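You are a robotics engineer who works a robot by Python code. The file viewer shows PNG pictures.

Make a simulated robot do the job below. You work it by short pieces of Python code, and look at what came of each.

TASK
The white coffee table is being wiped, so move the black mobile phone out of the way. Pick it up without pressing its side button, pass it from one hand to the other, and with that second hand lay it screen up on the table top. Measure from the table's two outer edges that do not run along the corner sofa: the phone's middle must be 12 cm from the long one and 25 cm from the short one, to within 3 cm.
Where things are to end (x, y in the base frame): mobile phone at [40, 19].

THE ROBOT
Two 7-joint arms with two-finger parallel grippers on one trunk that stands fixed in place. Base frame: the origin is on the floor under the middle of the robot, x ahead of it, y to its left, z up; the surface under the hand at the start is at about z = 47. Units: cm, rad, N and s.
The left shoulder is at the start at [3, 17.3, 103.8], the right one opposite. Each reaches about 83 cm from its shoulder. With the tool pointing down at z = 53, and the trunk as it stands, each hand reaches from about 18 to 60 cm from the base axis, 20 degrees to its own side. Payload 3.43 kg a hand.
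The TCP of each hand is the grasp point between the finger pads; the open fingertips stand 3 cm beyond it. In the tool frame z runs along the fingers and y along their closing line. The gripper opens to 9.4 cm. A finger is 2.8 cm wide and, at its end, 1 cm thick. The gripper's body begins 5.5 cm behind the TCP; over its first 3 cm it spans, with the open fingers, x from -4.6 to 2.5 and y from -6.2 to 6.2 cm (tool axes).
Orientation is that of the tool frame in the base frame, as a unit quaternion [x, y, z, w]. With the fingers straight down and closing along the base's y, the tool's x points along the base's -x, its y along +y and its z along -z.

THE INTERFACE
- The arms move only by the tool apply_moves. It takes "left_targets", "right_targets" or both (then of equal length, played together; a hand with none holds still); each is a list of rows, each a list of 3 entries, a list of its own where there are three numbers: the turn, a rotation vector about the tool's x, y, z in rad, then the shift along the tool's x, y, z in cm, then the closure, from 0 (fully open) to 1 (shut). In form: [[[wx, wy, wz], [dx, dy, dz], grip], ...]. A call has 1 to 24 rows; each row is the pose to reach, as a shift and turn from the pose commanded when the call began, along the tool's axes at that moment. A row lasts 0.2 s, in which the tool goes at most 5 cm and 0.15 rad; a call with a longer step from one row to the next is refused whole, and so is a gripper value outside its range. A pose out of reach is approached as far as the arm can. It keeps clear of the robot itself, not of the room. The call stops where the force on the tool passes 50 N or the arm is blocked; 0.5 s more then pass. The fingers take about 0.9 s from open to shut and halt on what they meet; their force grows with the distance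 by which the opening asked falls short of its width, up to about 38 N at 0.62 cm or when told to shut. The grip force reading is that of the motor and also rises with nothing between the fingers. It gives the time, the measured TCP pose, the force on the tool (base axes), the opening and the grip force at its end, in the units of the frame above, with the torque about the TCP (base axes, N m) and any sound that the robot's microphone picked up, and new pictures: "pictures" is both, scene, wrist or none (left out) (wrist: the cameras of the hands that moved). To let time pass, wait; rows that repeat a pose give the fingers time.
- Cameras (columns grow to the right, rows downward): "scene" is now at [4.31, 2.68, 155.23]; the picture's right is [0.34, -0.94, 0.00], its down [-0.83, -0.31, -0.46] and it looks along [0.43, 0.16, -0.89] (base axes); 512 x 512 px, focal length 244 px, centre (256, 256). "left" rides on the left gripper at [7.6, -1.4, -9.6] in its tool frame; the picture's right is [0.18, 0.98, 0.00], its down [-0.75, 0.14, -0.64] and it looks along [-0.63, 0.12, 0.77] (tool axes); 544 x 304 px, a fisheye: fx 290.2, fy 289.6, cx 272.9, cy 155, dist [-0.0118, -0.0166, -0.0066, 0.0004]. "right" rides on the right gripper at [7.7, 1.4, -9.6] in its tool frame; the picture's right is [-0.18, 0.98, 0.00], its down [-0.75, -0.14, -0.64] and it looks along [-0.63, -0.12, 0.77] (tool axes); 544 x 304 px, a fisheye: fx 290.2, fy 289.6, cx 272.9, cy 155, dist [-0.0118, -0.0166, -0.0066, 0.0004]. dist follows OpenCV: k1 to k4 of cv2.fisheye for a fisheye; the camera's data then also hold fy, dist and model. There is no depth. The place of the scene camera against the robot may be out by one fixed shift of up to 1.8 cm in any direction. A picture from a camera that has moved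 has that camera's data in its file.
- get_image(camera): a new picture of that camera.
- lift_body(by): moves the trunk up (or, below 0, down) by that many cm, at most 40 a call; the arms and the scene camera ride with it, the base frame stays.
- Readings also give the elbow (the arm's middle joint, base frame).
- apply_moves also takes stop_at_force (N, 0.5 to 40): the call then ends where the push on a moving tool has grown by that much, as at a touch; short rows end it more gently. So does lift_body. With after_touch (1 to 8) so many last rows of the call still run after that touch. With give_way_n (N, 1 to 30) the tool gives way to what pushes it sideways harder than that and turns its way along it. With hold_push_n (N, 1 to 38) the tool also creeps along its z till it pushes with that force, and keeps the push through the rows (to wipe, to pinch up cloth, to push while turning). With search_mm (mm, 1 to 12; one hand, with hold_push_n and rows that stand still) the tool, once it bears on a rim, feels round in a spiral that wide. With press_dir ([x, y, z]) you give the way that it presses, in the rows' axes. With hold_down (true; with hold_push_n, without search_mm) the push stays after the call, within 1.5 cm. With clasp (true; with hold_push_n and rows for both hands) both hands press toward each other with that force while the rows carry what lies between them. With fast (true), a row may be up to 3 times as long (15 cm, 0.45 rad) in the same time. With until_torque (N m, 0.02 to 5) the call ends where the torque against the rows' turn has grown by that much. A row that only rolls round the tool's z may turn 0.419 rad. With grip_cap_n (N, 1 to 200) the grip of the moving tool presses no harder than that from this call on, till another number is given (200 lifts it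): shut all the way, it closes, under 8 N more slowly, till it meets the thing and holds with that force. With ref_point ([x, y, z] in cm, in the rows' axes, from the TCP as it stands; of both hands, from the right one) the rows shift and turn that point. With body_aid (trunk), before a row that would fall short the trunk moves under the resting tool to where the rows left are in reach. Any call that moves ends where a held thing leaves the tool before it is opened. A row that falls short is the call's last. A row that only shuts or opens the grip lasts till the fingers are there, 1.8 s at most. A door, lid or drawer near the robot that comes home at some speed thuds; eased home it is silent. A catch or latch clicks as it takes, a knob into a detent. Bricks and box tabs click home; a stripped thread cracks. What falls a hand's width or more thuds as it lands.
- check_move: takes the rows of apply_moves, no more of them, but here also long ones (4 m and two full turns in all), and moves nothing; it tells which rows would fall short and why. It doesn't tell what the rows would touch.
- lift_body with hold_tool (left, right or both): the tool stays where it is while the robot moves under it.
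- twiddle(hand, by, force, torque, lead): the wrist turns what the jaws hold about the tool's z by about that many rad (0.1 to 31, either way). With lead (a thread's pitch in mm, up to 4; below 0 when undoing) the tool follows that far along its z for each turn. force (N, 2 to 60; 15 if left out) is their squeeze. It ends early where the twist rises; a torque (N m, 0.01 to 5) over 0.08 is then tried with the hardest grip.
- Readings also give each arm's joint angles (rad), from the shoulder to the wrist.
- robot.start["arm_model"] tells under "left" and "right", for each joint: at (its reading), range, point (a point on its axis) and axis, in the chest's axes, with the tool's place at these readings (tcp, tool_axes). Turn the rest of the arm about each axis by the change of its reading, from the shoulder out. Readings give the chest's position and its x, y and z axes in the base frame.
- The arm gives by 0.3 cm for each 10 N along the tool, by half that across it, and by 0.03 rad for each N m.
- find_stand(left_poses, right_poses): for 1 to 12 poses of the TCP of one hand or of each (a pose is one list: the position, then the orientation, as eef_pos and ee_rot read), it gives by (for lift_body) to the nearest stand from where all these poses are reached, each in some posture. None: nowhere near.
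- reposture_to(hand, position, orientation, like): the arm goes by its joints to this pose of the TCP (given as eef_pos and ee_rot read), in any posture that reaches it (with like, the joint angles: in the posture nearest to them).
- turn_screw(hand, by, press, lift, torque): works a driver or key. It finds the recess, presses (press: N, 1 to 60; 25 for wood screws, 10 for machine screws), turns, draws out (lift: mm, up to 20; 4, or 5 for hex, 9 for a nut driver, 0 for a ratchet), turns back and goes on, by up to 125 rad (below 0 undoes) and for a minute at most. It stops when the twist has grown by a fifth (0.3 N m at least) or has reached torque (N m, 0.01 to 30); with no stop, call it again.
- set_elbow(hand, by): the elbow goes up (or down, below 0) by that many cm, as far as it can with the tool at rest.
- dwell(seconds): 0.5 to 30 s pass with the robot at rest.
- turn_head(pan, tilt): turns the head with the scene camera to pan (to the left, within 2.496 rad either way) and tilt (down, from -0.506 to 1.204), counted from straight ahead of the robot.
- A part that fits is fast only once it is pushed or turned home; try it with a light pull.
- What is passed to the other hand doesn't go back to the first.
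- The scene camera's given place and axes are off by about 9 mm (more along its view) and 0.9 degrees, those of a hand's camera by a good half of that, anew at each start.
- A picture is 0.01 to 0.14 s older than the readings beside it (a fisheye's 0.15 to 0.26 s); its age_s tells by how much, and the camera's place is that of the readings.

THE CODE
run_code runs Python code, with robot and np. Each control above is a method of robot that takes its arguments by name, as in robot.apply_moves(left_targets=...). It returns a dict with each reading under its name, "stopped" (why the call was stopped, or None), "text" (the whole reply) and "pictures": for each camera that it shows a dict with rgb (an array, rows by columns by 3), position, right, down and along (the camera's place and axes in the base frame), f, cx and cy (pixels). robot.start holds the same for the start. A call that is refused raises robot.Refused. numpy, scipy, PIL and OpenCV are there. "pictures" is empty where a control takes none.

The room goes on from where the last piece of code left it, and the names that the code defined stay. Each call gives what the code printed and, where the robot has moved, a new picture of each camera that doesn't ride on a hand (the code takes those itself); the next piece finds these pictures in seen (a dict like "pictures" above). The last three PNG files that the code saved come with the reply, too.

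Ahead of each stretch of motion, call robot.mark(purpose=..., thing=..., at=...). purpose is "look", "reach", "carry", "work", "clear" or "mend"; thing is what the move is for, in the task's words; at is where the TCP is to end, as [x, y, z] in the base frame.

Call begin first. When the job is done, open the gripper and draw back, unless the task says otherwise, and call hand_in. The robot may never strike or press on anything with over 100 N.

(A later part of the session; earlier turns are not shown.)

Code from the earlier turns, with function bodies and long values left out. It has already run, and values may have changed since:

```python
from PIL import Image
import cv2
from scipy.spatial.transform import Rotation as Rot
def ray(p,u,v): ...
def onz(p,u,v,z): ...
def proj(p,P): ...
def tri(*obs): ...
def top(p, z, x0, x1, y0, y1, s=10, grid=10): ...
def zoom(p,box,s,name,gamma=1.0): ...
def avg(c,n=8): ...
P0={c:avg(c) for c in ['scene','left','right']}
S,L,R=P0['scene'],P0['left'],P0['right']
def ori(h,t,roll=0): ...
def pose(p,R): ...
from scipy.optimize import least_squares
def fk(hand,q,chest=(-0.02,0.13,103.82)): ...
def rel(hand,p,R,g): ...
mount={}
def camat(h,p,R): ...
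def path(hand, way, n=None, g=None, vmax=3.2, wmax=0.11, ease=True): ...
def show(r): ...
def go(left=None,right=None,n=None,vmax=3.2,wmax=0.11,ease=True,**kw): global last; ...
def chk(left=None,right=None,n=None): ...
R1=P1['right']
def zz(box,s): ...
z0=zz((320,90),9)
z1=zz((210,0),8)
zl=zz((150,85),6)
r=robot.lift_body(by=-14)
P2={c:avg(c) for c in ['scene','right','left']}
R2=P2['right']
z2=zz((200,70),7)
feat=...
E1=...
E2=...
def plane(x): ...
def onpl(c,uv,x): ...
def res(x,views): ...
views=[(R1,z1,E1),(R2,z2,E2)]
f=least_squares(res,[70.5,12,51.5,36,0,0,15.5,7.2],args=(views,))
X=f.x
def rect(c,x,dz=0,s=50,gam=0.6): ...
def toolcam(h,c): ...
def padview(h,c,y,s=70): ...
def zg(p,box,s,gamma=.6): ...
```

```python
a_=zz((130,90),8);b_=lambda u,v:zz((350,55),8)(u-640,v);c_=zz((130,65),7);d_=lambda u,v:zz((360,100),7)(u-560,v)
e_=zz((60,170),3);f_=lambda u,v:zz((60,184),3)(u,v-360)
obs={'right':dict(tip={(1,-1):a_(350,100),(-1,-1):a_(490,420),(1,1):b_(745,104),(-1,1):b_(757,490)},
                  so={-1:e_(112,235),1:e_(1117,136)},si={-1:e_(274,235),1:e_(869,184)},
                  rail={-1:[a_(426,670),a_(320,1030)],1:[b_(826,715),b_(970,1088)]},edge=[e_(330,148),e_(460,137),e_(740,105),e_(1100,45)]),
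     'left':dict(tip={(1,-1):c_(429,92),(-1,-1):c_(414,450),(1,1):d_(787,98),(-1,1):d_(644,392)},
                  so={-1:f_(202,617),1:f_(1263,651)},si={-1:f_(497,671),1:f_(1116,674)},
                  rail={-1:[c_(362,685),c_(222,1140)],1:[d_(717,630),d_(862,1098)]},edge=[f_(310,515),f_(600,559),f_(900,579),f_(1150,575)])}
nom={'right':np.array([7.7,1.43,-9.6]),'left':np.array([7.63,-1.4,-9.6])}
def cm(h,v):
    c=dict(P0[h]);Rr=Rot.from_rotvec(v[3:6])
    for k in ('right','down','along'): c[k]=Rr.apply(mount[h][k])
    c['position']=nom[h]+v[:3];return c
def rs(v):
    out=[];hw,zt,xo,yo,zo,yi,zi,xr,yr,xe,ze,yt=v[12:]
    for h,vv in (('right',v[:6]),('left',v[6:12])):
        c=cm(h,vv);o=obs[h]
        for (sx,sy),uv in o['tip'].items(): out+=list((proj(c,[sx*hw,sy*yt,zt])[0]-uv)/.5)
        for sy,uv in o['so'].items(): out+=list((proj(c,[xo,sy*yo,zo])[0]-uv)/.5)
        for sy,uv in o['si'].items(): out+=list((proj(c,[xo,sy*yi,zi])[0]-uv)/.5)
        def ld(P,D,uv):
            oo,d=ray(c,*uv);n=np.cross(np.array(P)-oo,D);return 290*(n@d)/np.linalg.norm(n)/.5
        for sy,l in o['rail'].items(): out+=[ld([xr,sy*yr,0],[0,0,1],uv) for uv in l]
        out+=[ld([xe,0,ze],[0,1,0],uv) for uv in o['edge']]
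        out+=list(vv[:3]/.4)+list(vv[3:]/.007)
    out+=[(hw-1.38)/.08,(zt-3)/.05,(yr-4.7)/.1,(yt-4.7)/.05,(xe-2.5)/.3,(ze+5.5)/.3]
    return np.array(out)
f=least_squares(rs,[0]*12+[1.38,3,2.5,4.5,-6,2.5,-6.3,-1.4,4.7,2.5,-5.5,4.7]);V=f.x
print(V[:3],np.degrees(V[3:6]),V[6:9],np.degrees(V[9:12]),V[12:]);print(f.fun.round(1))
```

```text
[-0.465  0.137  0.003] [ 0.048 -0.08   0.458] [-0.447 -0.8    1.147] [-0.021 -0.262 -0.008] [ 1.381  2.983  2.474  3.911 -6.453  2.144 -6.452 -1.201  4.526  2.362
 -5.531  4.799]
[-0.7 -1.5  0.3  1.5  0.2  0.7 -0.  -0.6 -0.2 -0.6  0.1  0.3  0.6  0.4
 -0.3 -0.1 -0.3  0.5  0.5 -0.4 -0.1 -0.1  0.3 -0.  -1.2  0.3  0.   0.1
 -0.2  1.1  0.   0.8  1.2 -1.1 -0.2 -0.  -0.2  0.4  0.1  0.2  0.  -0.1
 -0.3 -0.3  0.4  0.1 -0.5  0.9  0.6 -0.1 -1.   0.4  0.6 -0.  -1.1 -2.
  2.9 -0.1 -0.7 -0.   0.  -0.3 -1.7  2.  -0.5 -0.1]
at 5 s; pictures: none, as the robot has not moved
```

```python
VV={'right':V[:6],'left':V[6:12]}
def fix(h,c):
    Mg=np.stack([c[k] for k in ('right','down','along')],1);Mm=np.stack([mount[h][k] for k in ('right','down','along')],1)
    Rt=Rot.from_matrix(Mg)*Rot.from_matrix(Mm).inv();t=cm(h,VV[h]);d=dict(c)
    for k in ('right','down','along'): d[k]=Rt.apply(t[k])
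    d['position']=np.array(c['position'])+Rt.apply(VV[h][:3]);d['Rt']=Rt;d['tcp']=np.array(c['position'])-Rt.apply(nom[h]);return d
def camat(h,p,Rt):
    t=cm(h,VV[h]);d=dict(t)
    for k in ('right','down','along'): d[k]=Rt.apply(t[k])
    d['position']=np.array(p)+Rt.apply(t['position']);return d
R0f,R1f,R2f,L0f,L2f=fix('right',R),fix('right',R1),fix('right',R2),fix('left',L),fix('left',P2['left'])
print(R0f['tcp'],R1f['tcp'],R2f['tcp'],L0f['tcp'],L2f['tcp'])
views=[(R1f,z1,E1),(R2f,z2,E2)]
f=least_squares(res,X,args=(views,));X=f.x;print(X,np.abs(f.fun).max())
C,Rp=plane(X)
for a,b in feat: print(Rp.T@(tri((R1f,*z1(*a)),(R2f,*z2(*b)))[0]-C))
print('A',Rp.T@(tri((L0f,*zl(255,818)),(R1f,*z1(848,850)))[0]-C))
Image.fromarray(np.hstack([top(L0f,47,10,70,-10,60,10),top(L2f,47,10,70,-10,60,10)])).save('a.png')
Image.fromarray(np.hstack([top(R0f,47,10,70,-10,60,10),top(P2['scene'],47,10,70,-10,60,10)])).save('b.png')
```

```text
[45.917 -3.605 75.17 ] [58.574  3.308 75.652] [58.583  3.286 61.733] [39.93 27.46 72.64] [39.871 27.423 58.721]
[70.914 12.286 51.641 35.799  0.104 -0.961 16.47   7.495] 0.09690723062731266
[-6.093 -5.614 -0.992]
[-9.484 -3.201 -1.807]
[-9.259 -4.598 -1.95 ]
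[-3.066 -6.661 -0.83 ]
[ 3.62  -6.26  -0.876]
[-0.586 -5.859 -0.979]
[-7.891  5.848 -1.379]
[-4.46   5.356 -0.894]
[-3.866  6.713 -1.013]
[-2.298  5.796 -0.89 ]
[-8.87   2.115 -1.315]
[-9.041 -0.002 -1.22 ]
[-3.827 -4.839 -0.981]
[-5.865  6.283 -0.866]
[-7.407  4.677 -1.091]
[-3.42   4.767 -0.878]
[-4.946 -4.881 -1.065]
A [6.612 3.509 0.775]
at 5 s; pictures: a.png, b.png
```

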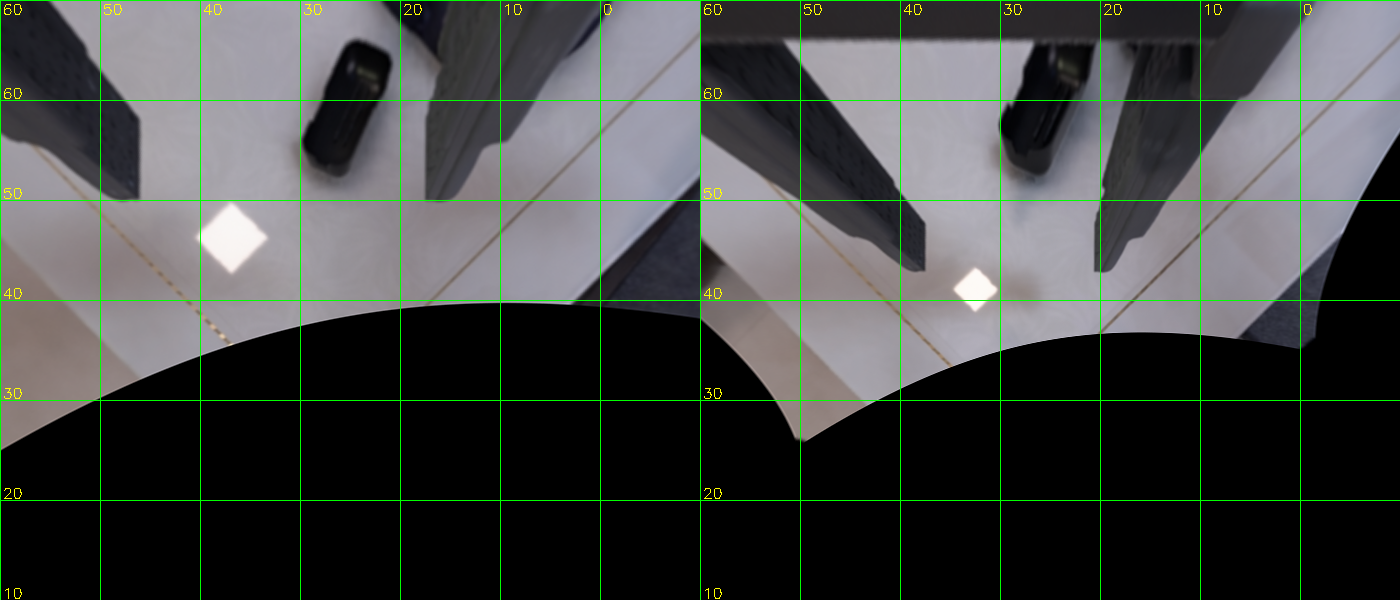

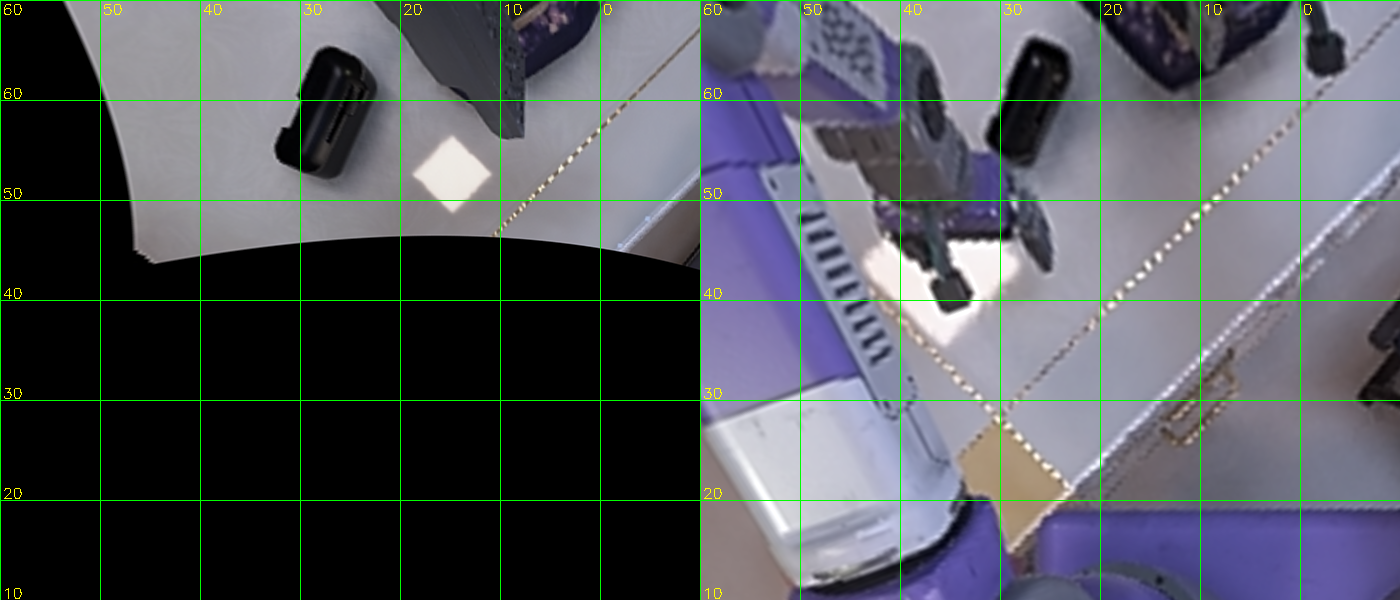

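```python
def ph(s,n=0,h=0): return C+Rp@np.array([s,n,h],float)
box3=np.array([ph(-8.4,4),ph(8.4,4),ph(8.4,-4),ph(-8.4,-4)])
for p,hd,t in [((47,25,67),-35,10),((48,25,68),-35,10),((50,25,68),-35,10),((50,25,68),-40,5),((50,25,68),-40,0)]:
    c=camat('left',p,ori(hd,t));print(p,hd,t,proj(c,box3).round(0).tolist(),np.linalg.norm(c['position']-ph(-3,4)))
Hd=X[3]
pre=ph(-8.5,0,5.6)
print(pre,proj(camat('right',pre,ori(Hd,30)),box3).round(0).tolist())
chk(right=[(pre,ori(Hd,30),0)],left=[((49,25,68),ori(-38,5),0)])
def gpose(sc,depth,t):
    Rg=ori(Hd,t);return ph(sc,0,-depth)-Rg.apply([1.4,0,3.0]),Rg
for t in (26,28,30,32):
    g,Rg=gpose(-6,0.8,t);print(t,g)
    chk(right=[(pre,Rg,0),(g,Rg,0)])
```

```text
(47, 25, 67) -35 10 [[228.0, 161.0], [333.0, 198.0], [303.0, 220.0], [207.0, 190.0]] 38.23668411666984
(48, 25, 68) -35 10 [[225.0, 150.0], [331.0, 189.0], [301.0, 212.0], [205.0, 181.0]] 38.134483218064325
(50, 25, 68) -35 10 [[217.0, 140.0], [327.0, 182.0], [296.0, 207.0], [197.0, 174.0]] 36.77823198759116
(50, 25, 68) -40 5 [[227.0, 161.0], [341.0, 196.0], [312.0, 224.0], [210.0, 197.0]] 36.836681859565225
(50, 25, 68) -40 0 [[224.0, 178.0], [339.0, 213.0], [311.0, 243.0], [207.0, 215.0]] 36.75292043239399
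[63.974  7.396 57.256] [[334.0, 32.0], [331.0, 147.0], [254.0, 159.0], [186.0, 62.0]]
9 every row is in reach
26 [66.009  8.731 54.162]
6 every row is in reach
28 [65.915  8.663 54.158]
6 every row is in reach
30 [65.821  8.596 54.15 ]
6 every row is in reach
32 [65.728  8.529 54.138]
6 every row is in reach
at 5 s; pictures: scene
```

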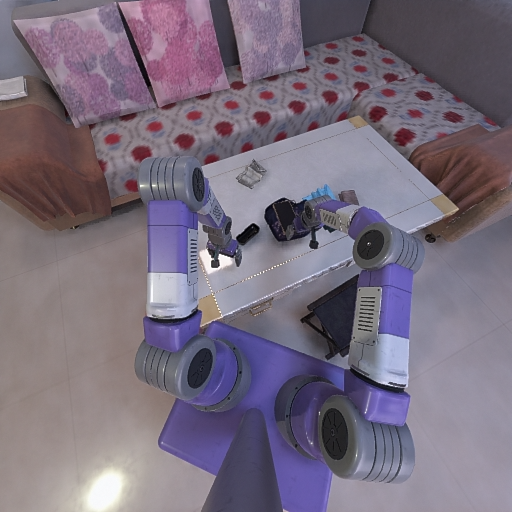

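```python
pre=ph(-7.8,0,5.3)
robot.mark(purpose='reach',thing='black mobile phone',at=[65.8,8.6,54.1])
r=go(right=[(pre,ori(Hd,29),0)],n=7)
R3=fix('right',avg('right'));print(R3['tcp'],pre)
zoom(R3,(0,0,544,304),2,'a.png',0.8)
zoom(R3,(160,20,380,180),6,'b.png',0.6)
Image.fromarray(np.hstack([rect(R3,X,0),rect(R3,X,-.45)])).save('c.png')
```

```text
t 6.3 stopped None
left [40.0, 27.47, 58.56] z [ 0.  0. -1.] y [0. 1. 0.] F [0.0, -0.1, -0.3] T [0.0, 0.0, 0.0] w 9.39 gf 0.0 q [0.058, 0.834, -0.349, 1.986, -0.309, 0.264, 0.01] elb [28.84, 26.43, 106.94]
right [64.63, 7.56, 57.01] z [ 0.389  0.284 -0.876] y [-0.584  0.811  0.004] F [0.4, 0.1, -0.4] T [-0.02, -0.03, 0.0] w 9.4 gf 0.1 q [-0.154, 1.497, 0.182, 0.911, -0.7, 0.421, 0.038] elb [35.12, -11.64, 90.81]
chest [-0.05, -0.0, 89.87] [("right joints allow a turn about the tool's z of", [3.84, -3.316])]
[64.387  7.533 57.135] [64.544  7.801 56.954]
at 6 s; pictures: scene, a.png, b.png, c.png
```

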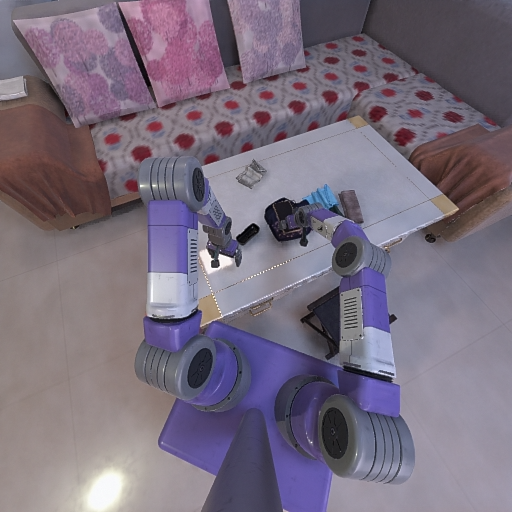

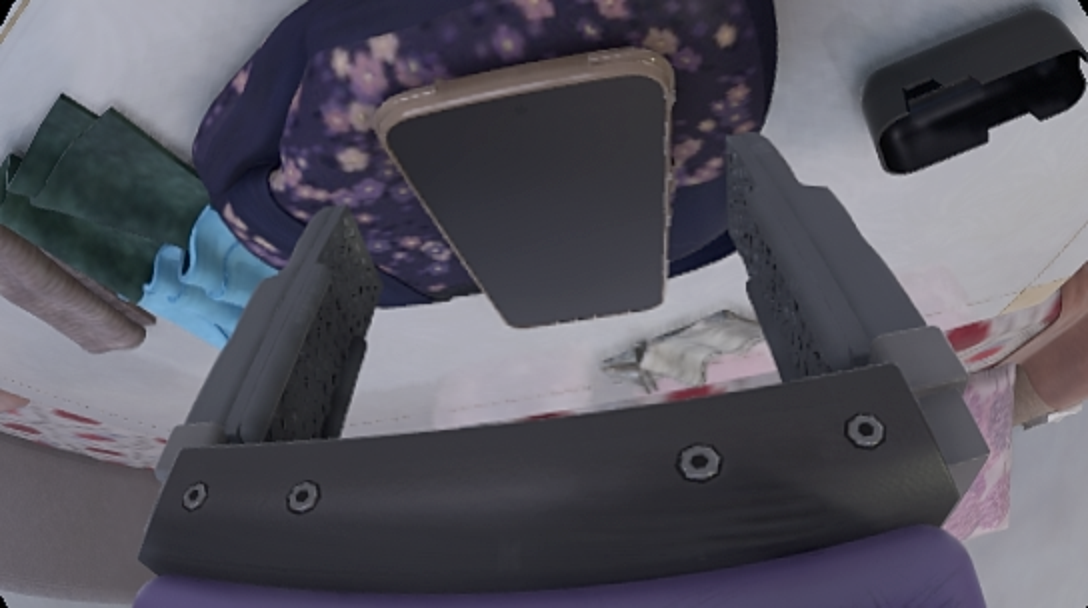

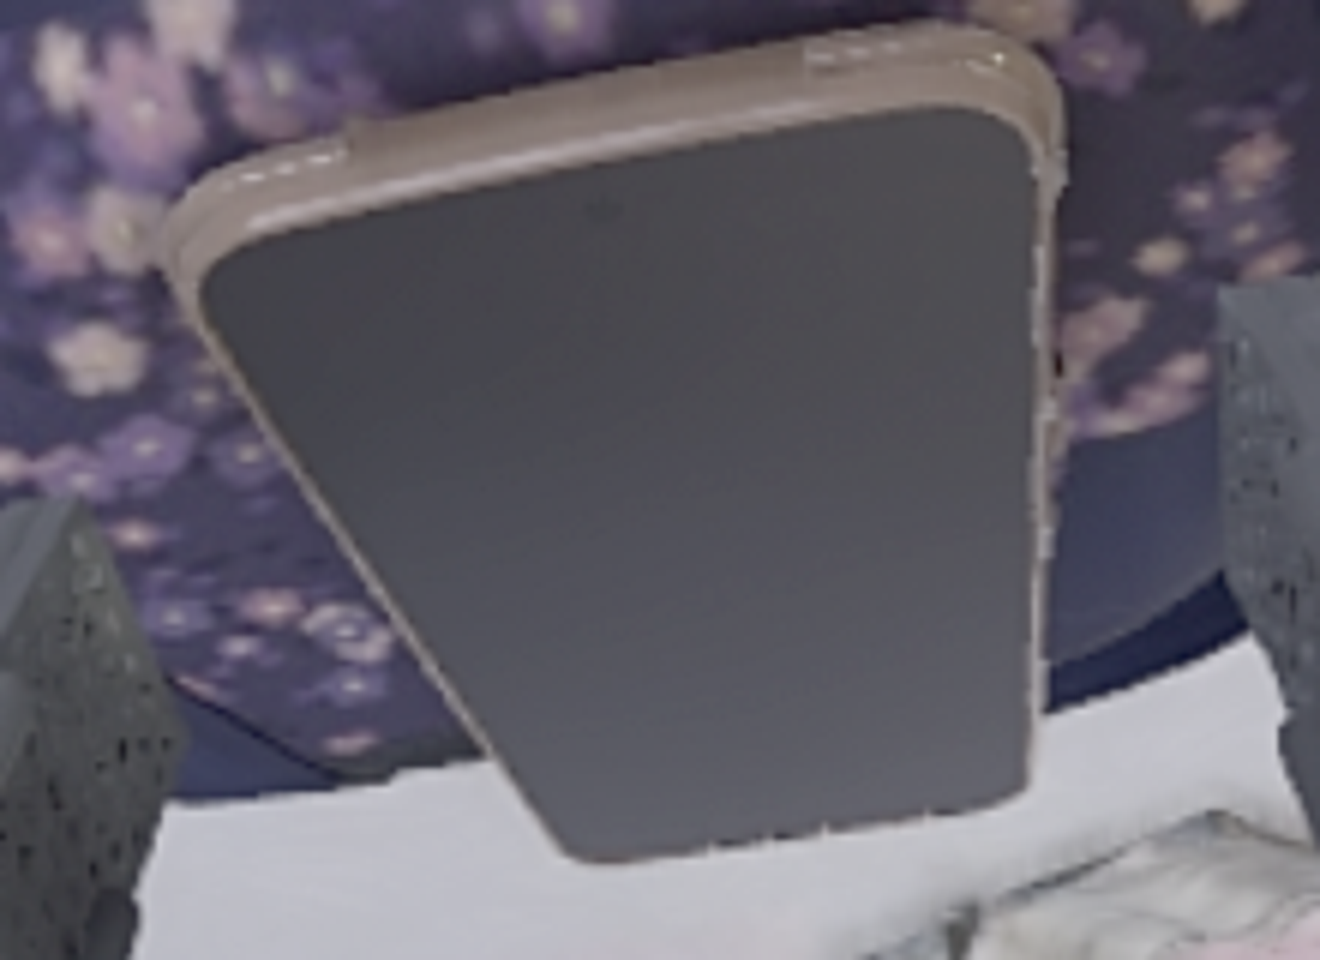

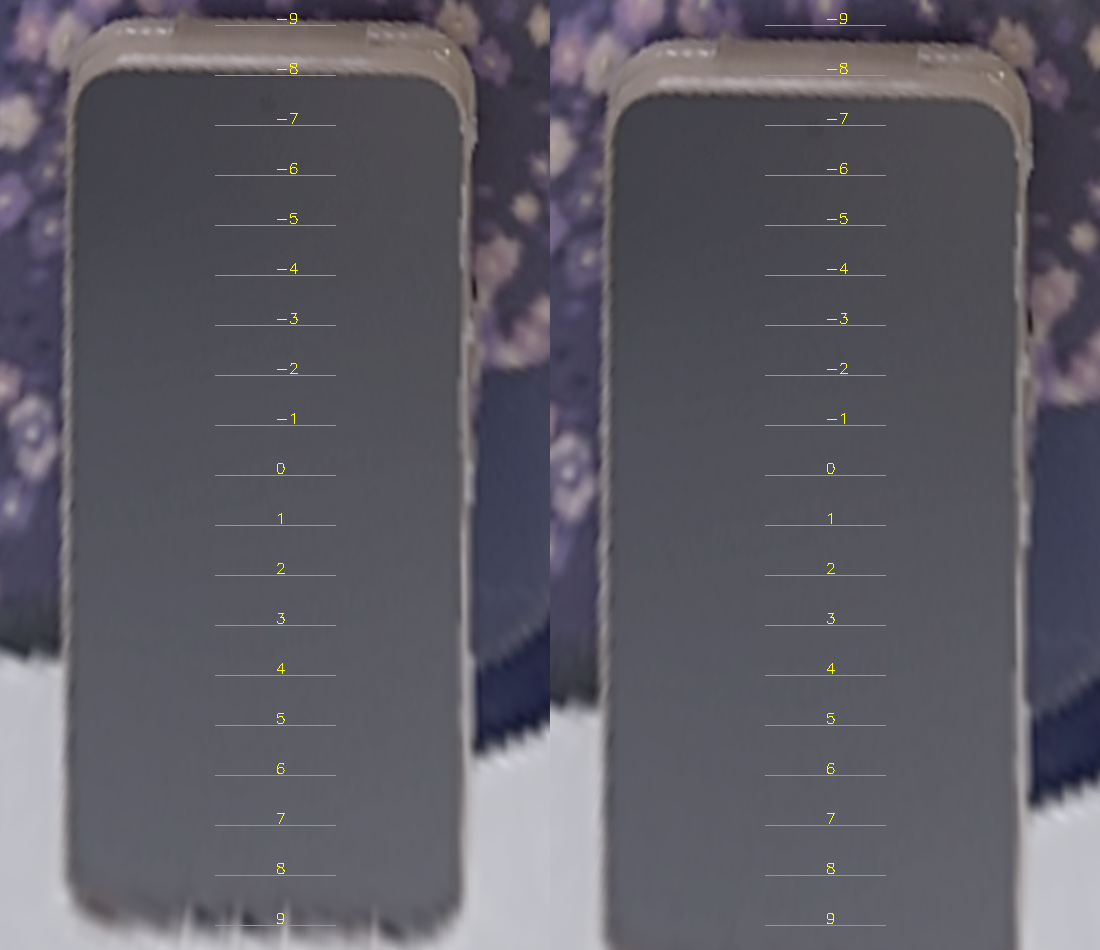

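```python
z3=zz((160,20),6)
E3={'top':[(280,235),(450,195),(700,141),(900,110)],'R':[(1032,220),(1034,400),(1032,600),(1029,750)],'Lf':[(215,328),(330,500),(440,670),(540,820)],'bot':[(640,858),(780,838),(930,815)]}
def fitpose(views,x0):
    f=least_squares(lambda v:res(np.r_[v,x0[6:]],views),x0[:6]);return np.r_[f.x,x0[6:]],np.abs(f.fun).max()
X3,e=fitpose([(R3,z3,E3)],X);print(X3,e)
f=least_squares(res,X,args=([(R1f,z1,E1),(R2f,z2,E2),(R3,z3,E3)],));print(f.x,np.abs(f.fun).max())
C3,Rp3=plane(X3);print('tcp in phone frame',Rp3.T@(R3['tcp']-C3), 'tool axes',Rp3.T@R3['Rt'].as_matrix())
R3a=avg('right',24)
A=zg(R3a,(322,35,352,125),12,.6);B=zg(R2,(318,85,348,175),12,.6);Cc=zg(R1,(297,10,327,100),12,.6)
Image.fromarray(np.hstack([A,B,Cc])).save('a.png')
Image.fromarray(np.hstack([rect(R3,X3,0),rect(R3,X3,-.45)])).save('c.png')
```

```text
[70.804 12.041 52.023 35.475  0.114 -0.324 16.47   7.495] 0.07699407516431123
[70.543 11.998 52.061 35.771 -0.634 -1.093 15.949  7.396] 0.19845984027599117
tcp in phone frame [-7.853  0.024  5.097] tool axes [[-0.876 -0.001  0.483]
 [ 0.004  1.     0.008]
 [-0.483  0.009 -0.876]]
at 6 s; pictures: a.png, c.png
```

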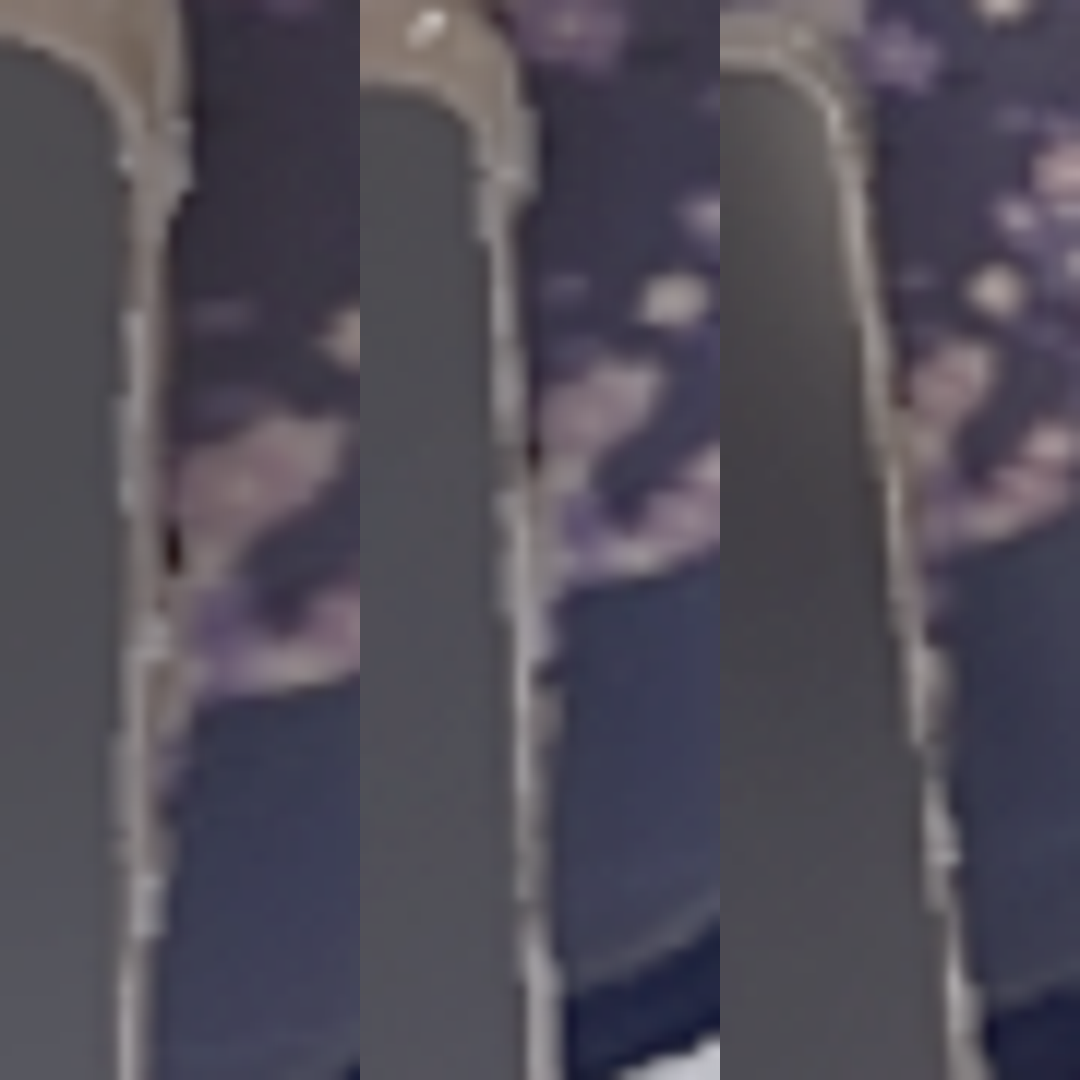

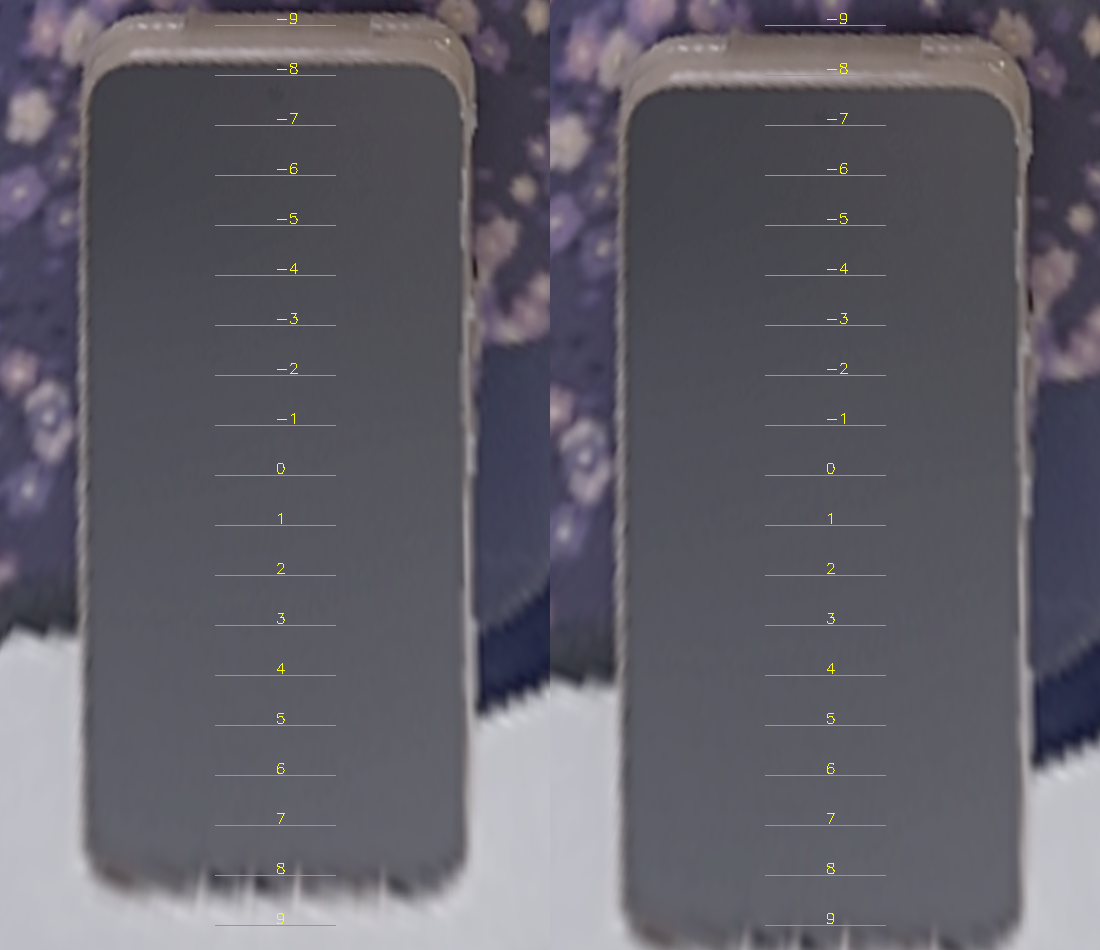

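```python
C,Rp=C3,Rp3
box3=np.array([ph(-8.4,4),ph(8.4,4),ph(8.4,-4),ph(-8.4,-4)])
for p,hd,t in [((58,21.5,60.5),-56,8),((58,22,61),-50,10),((58,22,61),-50,15),((57,22,62),-50,12)]:
    c=camat('left',p,ori(hd,t));print(p,hd,t,proj(c,box3).round(0).tolist(),np.linalg.norm(c['position']-ph(-3,4)),Rp.T@(np.array(p)-C))
chk(left=[((58,22,61),ori(-50,12),0)])
```

```text
(58, 21.5, 60.5) -56 8 [[225.0, 164.0], [400.0, 184.0], [368.0, 224.0], [223.0, 211.0]] 25.424959278648444 [-4.955 15.086  8.553]
(58, 22, 61) -50 10 [[210.0, 152.0], [379.0, 184.0], [344.0, 219.0], [204.0, 198.0]] 25.96061358903655 [-4.666 15.49   9.056]
(58, 22, 61) -50 15 [[212.0, 138.0], [380.0, 171.0], [345.0, 204.0], [206.0, 181.0]] 25.95524362178985 [-4.666 15.49   9.056]
(57, 22, 62) -50 12 [[221.0, 143.0], [381.0, 175.0], [348.0, 209.0], [213.0, 187.0]] 27.173850815276268 [-5.482 16.065 10.057]
12 every row is in reach
at 6 s; pictures: scene
```

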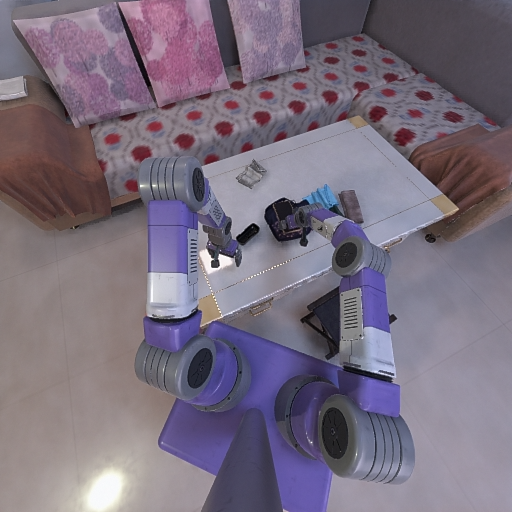

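```python
robot.mark(purpose='look',thing='side button of the mobile phone',at=[58,22,61])
r=go(left=[((58,22,61),ori(-50,12),0)])
L3=fix('left',avg('left',16))
zoom(L3,(0,0,544,304),2,'a.png',0.8)
zoom(L3,(190,120,390,220),7,'b.png',0.7)
def side(c,n=4.0,s=70):
    ss=np.arange(-9.5,9.5,1/s);hs=np.arange(2,-3,-1/s)
    Hh,A=np.meshgrid(hs,ss,indexing='ij');P=C+np.stack([A.ravel(),np.full(A.size,n),Hh.ravel()],-1)@Rp.T
    uv=proj(c,P).reshape(A.shape+(2,)).astype(np.float32)
    o=cv2.remap((255*(c['rgb']/255.)**.7).astype(np.uint8),uv[...,0],uv[...,1],cv2.INTER_CUBIC)
    for k in range(-9,10):
        r=int((k+9.5)*s);cv2.line(o,(r,0),(r,50),(0,255,0),1);cv2.putText(o,str(k),(r+2,20),0,0.5,(255,255,0),1)
    return o
Image.fromarray(side(L3)).save('c.png')
```

```text
t 9.0 stopped None
left [57.98, 22.06, 60.81] z [ 0.134 -0.159 -0.978] y [0.767 0.642 0.001] F [0.3, -0.2, -0.2] T [-0.02, -0.02, 0.0] w 9.39 gf 0.1 q [0.286, 1.058, 0.147, 1.304, -0.466, 0.661, -0.768] elb [31.79, 29.05, 98.82]
right [64.6, 7.57, 57.01] z [ 0.391  0.283 -0.876] y [-0.584  0.812  0.001] F [0.0, 0.0, -0.7] T [0.0, 0.0, -0.01] w 9.4 gf 0.0 q [-0.155, 1.497, 0.18, 0.915, -0.702, 0.419, 0.04] elb [35.12, -11.64, 90.81]
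chest [-0.05, 0.01, 89.88] [("left joints allow a turn about the tool's z of", [2.618, -4.712])]
at 9 s; pictures: scene, a.png, b.png, c.png
```

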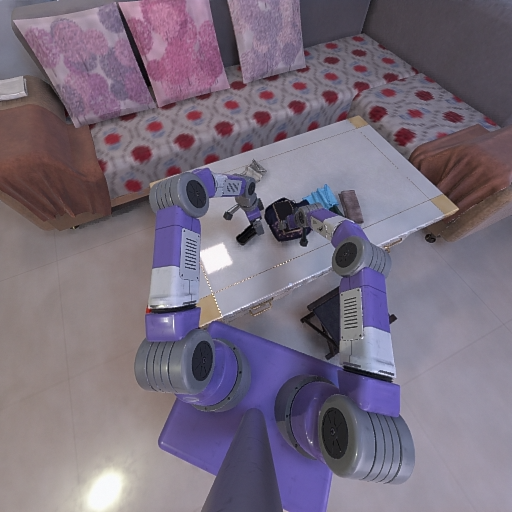

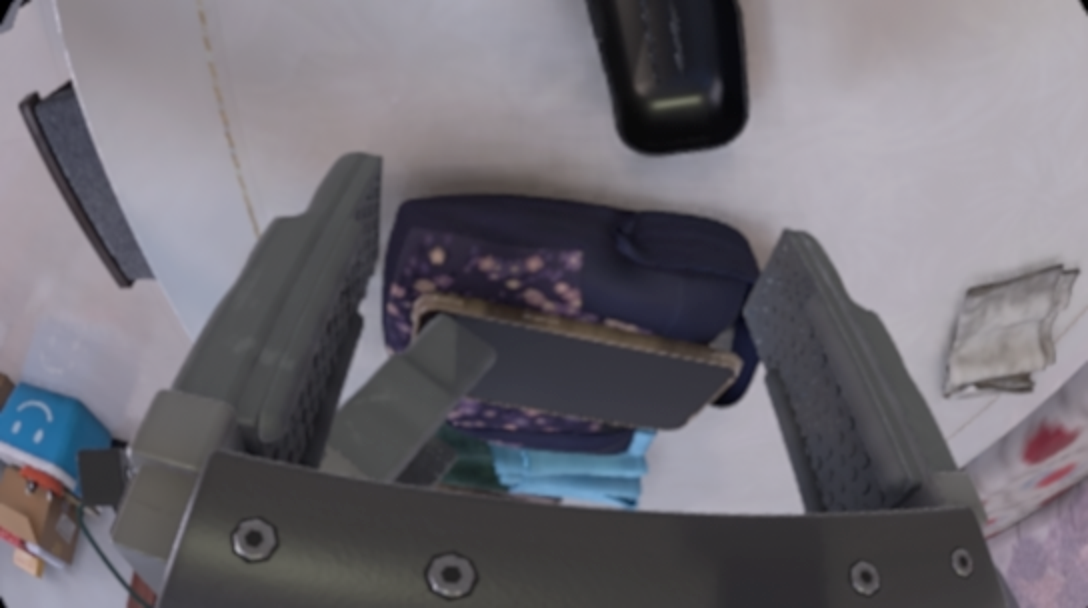

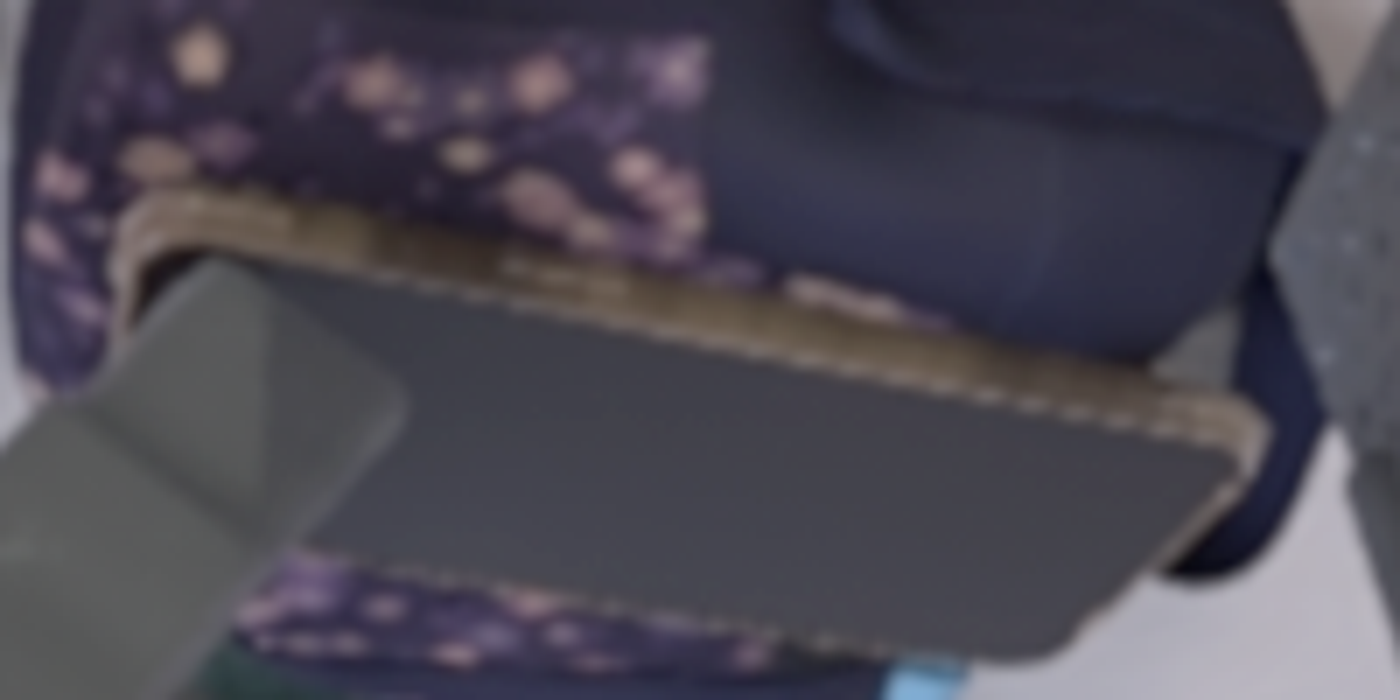

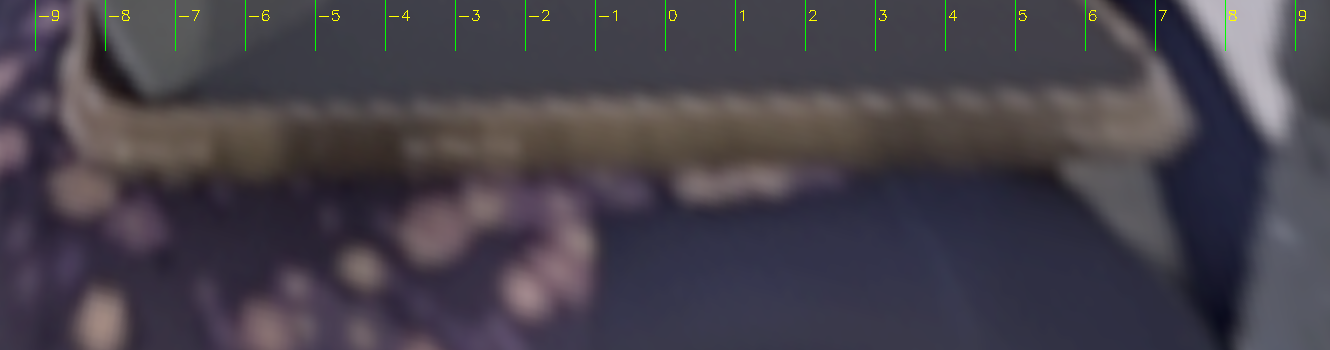

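```python
zL3=zz((190,120),7)
EL3={'R':[(330,275),(600,325),(900,388),(1150,441)],'Lf':[(330,550),(600,600),(900,647)],'top':[(133,310)],'bot':[(1210,505),(1150,567)]}
allv=[(R1f,z1,E1),(R2f,z2,E2),(R3,z3,E3),(L3,zL3,EL3)]
def bund(v):
    out=[]
    for i,(c,zf,E) in enumerate(allv):
        d=dict(c);dv=v[8+6*i:14+6*i];d['position']=c['position']+dv[:3]
        for k in ('right','down','along'): d[k]=Rot.from_rotvec(dv[3:]).apply(c[k])
        out+=list(res(v[:8],[(d,zf,E)])/.05)+list(dv[:3]/(.12 if i<3 else .2))+list(dv[3:]/(.003 if i<3 else .006))
    return np.array(out)
f=least_squares(bund,np.r_[X,np.zeros(24)]);XB=f.x[:8];print(XB,f.x[8:].reshape(4,6),np.abs(f.fun).max())
XL,e=fitpose([(L3,zL3,EL3)],XB);print(XL,e)
X3,e=fitpose([(R3,z3,E3)],XB);print(X3,e)
fr=np.mean([robot.get_image(camera='left')['pictures']['left']['rgb'].astype(float) for i in range(40)],0)
from scipy.ndimage import gaussian_filter
u=fr.copy()+1
for i in range(25):
    u*=gaussian_filter((fr+1)/gaussian_filter(u,(1,1,0)),(1,1,0))
Ls=dict(L3);Ls['rgb']=np.clip(u*2,0,255).astype(np.uint8)
C,Rp=plane(XL)
Lb=dict(L3);Lb['rgb']=np.clip(fr*2,0,255).astype(np.uint8)
Image.fromarray(np.vstack([side(Lb,3.9),side(Ls,3.9)])).save('c.png')
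zoom(Ls,(200,135,320,185),11,'b.png',0.9)
Image.fromarray(np.hstack([rect(R3,X3,0),rect(R3,X3,-.45)])).save('a.png')
```

```text
[70.271 11.765 52.409 35.704 -0.336  0.115 15.804  7.257] [[ 0.033 -0.059 -0.075 -0.002  0.002 -0.001]
 [ 0.049  0.017  0.051  0.003 -0.002 -0.003]
 [-0.004  0.016  0.031  0.002 -0.001  0.001]
 [-0.219  0.073 -0.02  -0.012  0.004  0.004]] 2.1006979303455164
[70.315 11.96  52.47  33.827 -0.     1.077 15.804  7.257] 0.07204829195977291
[70.251 11.71  52.351 35.514 -0.124 -0.296 15.804  7.257] 0.06231486885207271
at 9 s; pictures: c.png, b.png, a.png
```

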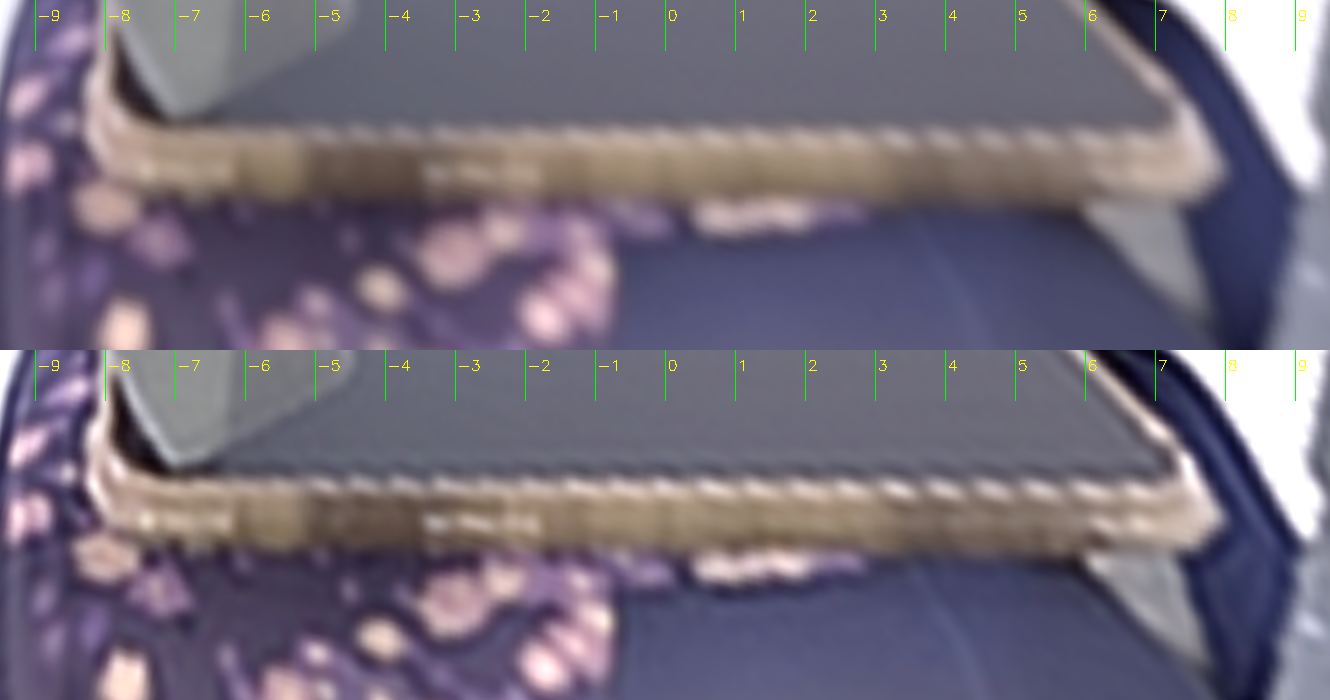

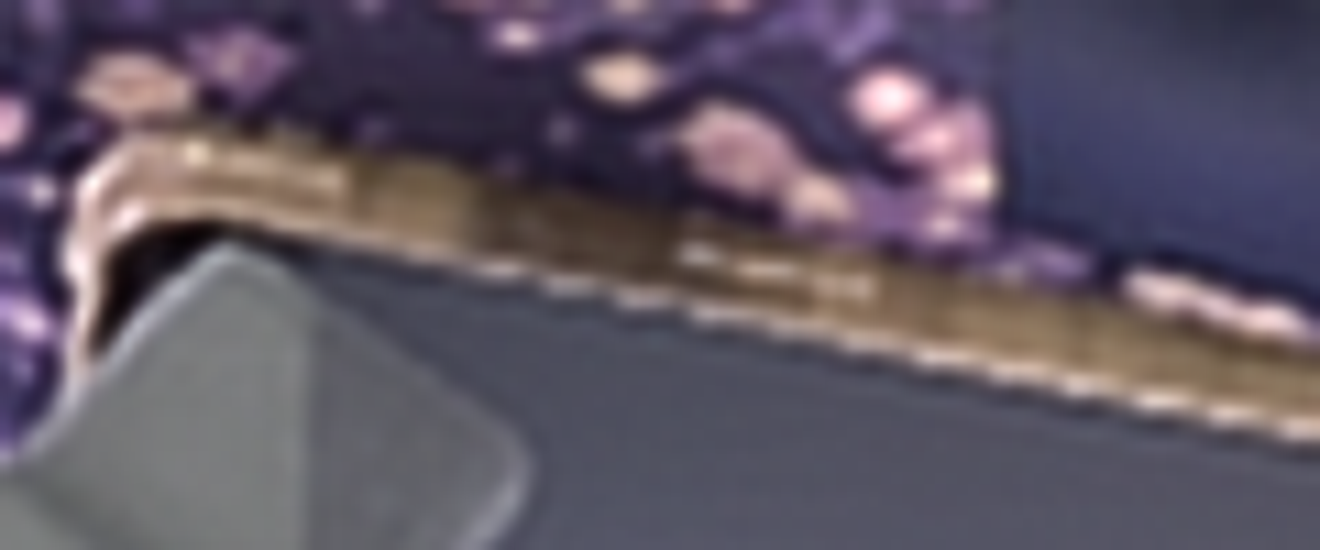

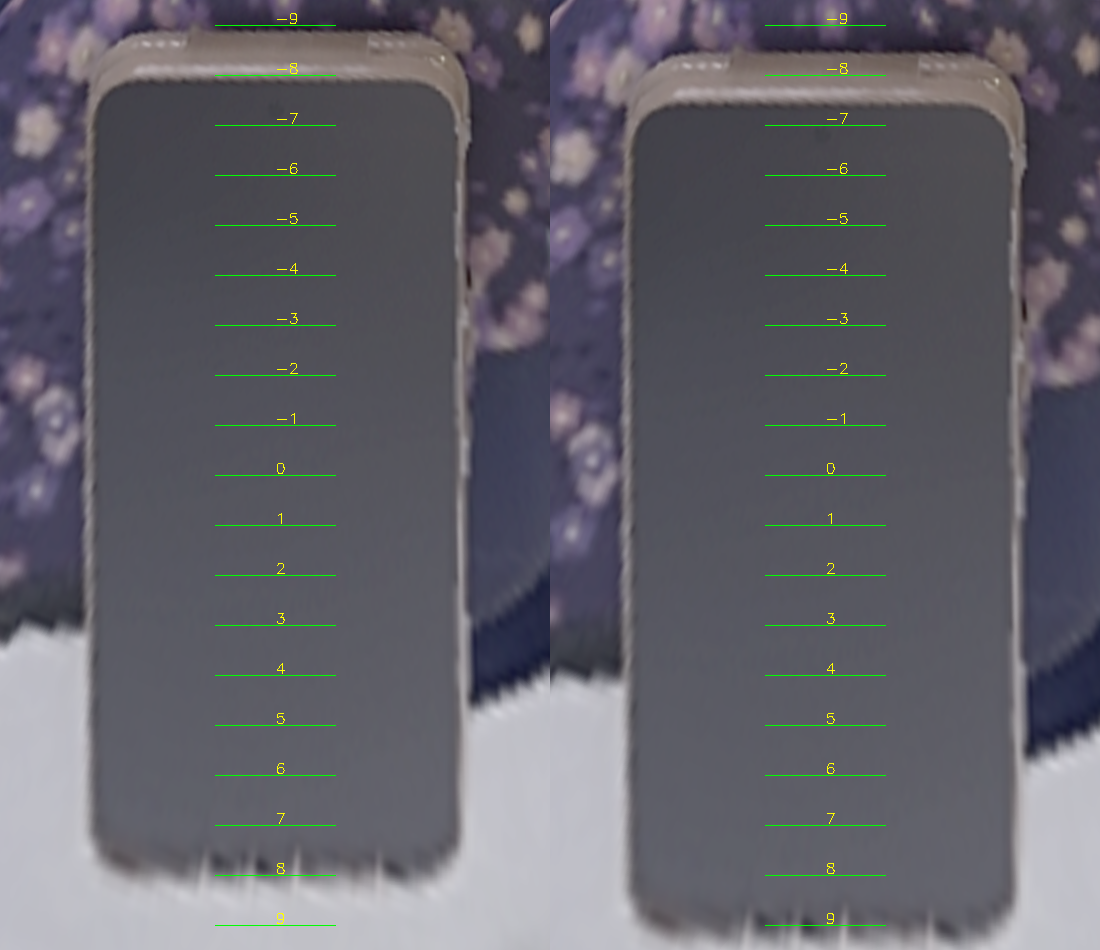

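```python
C,Rp=plane(X3);Hd=35.6
print('notch',onpl(R0f,z0(470,685),XB))
Image.fromarray(np.hstack([rect(R1f,XB,-.3),rect(R2f,XB,-.3),rect(R0f,XB,-.3)])).save('a.png')
sh=np.array([2.95,-17.33,89.88])
for sc,t in [(-5.6,26),(-5.6,29),(-0.2,42),(-0.2,45),(-0.2,50)]:
    g,Rg=gpose(sc,0.8,t)
    print(sc,t,g,np.linalg.norm(g-Rg.apply([0,0,20.5])-sh).round(1),end=' ')
    chk(right=[(g+[0,0,2],Rg,0),(g,Rg,0)])
def ho(cen,H,sc,t,sl,tl=0,up=0):
    a=np.array([np.cos(np.radians(H)),np.sin(np.radians(H)),0]);cen=np.array(cen,float)
    Rr=ori(H,t);pr=cen+sc*a-[0,0,.8]-Rr.apply([1.4,0,3]);Rl=ori(H-180,tl);pl=cen+sl*a+[0,0,up-.7]-Rl.apply([0,0,3])
    return pr,Rr,pl,Rl
for sc,t,sl in [(-5.6,27,1.5),(-5.6,27,2.5),(-5.6,27,3.5),(-5.6,27,4.5),(-.2,45,4.5),(-.2,45,5.5),(-.2,45,6.5)]:
    pr,Rr,pl,Rl=ho((52,14,60),90,sc,t,sl)
    r=robot.check_move(right_targets=[rel('right',pr,Rr,.17)]*3,left_targets=[rel('left',pl+[0,6,5],Rl,0),rel('left',pl+[0,0,3],Rl,0),rel('left',pl,Rl,0)])
    print(sc,t,sl,r['text'])
```

```text
notch [-2.252 -3.568 -0.   ]
-5.6 26 [65.651  8.422 54.849] 61.4 3 every row is in reach
-5.6 29 [65.51   8.321 54.842] 60.5 3 every row is in reach
-0.2 42 [69.306 11.029 54.717] 62.1 5 every row is in reach
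-0.2 45 [69.172 10.933 54.662] 61.5 5 every row is in reach
-0.2 50 [68.955 10.778 54.551] 60.7 6 every row is in reach
-5.6 27 1.5 every row is in reach
-5.6 27 2.5 every row is in reach
-5.6 27 3.5 every row is in reach
-5.6 27 4.5 every row is in reach
-0.2 45 4.5 every row is in reach
-0.2 45 5.5 every row is in reach
-0.2 45 6.5 every row is in reach
at 9 s; pictures: scene, a.png
```

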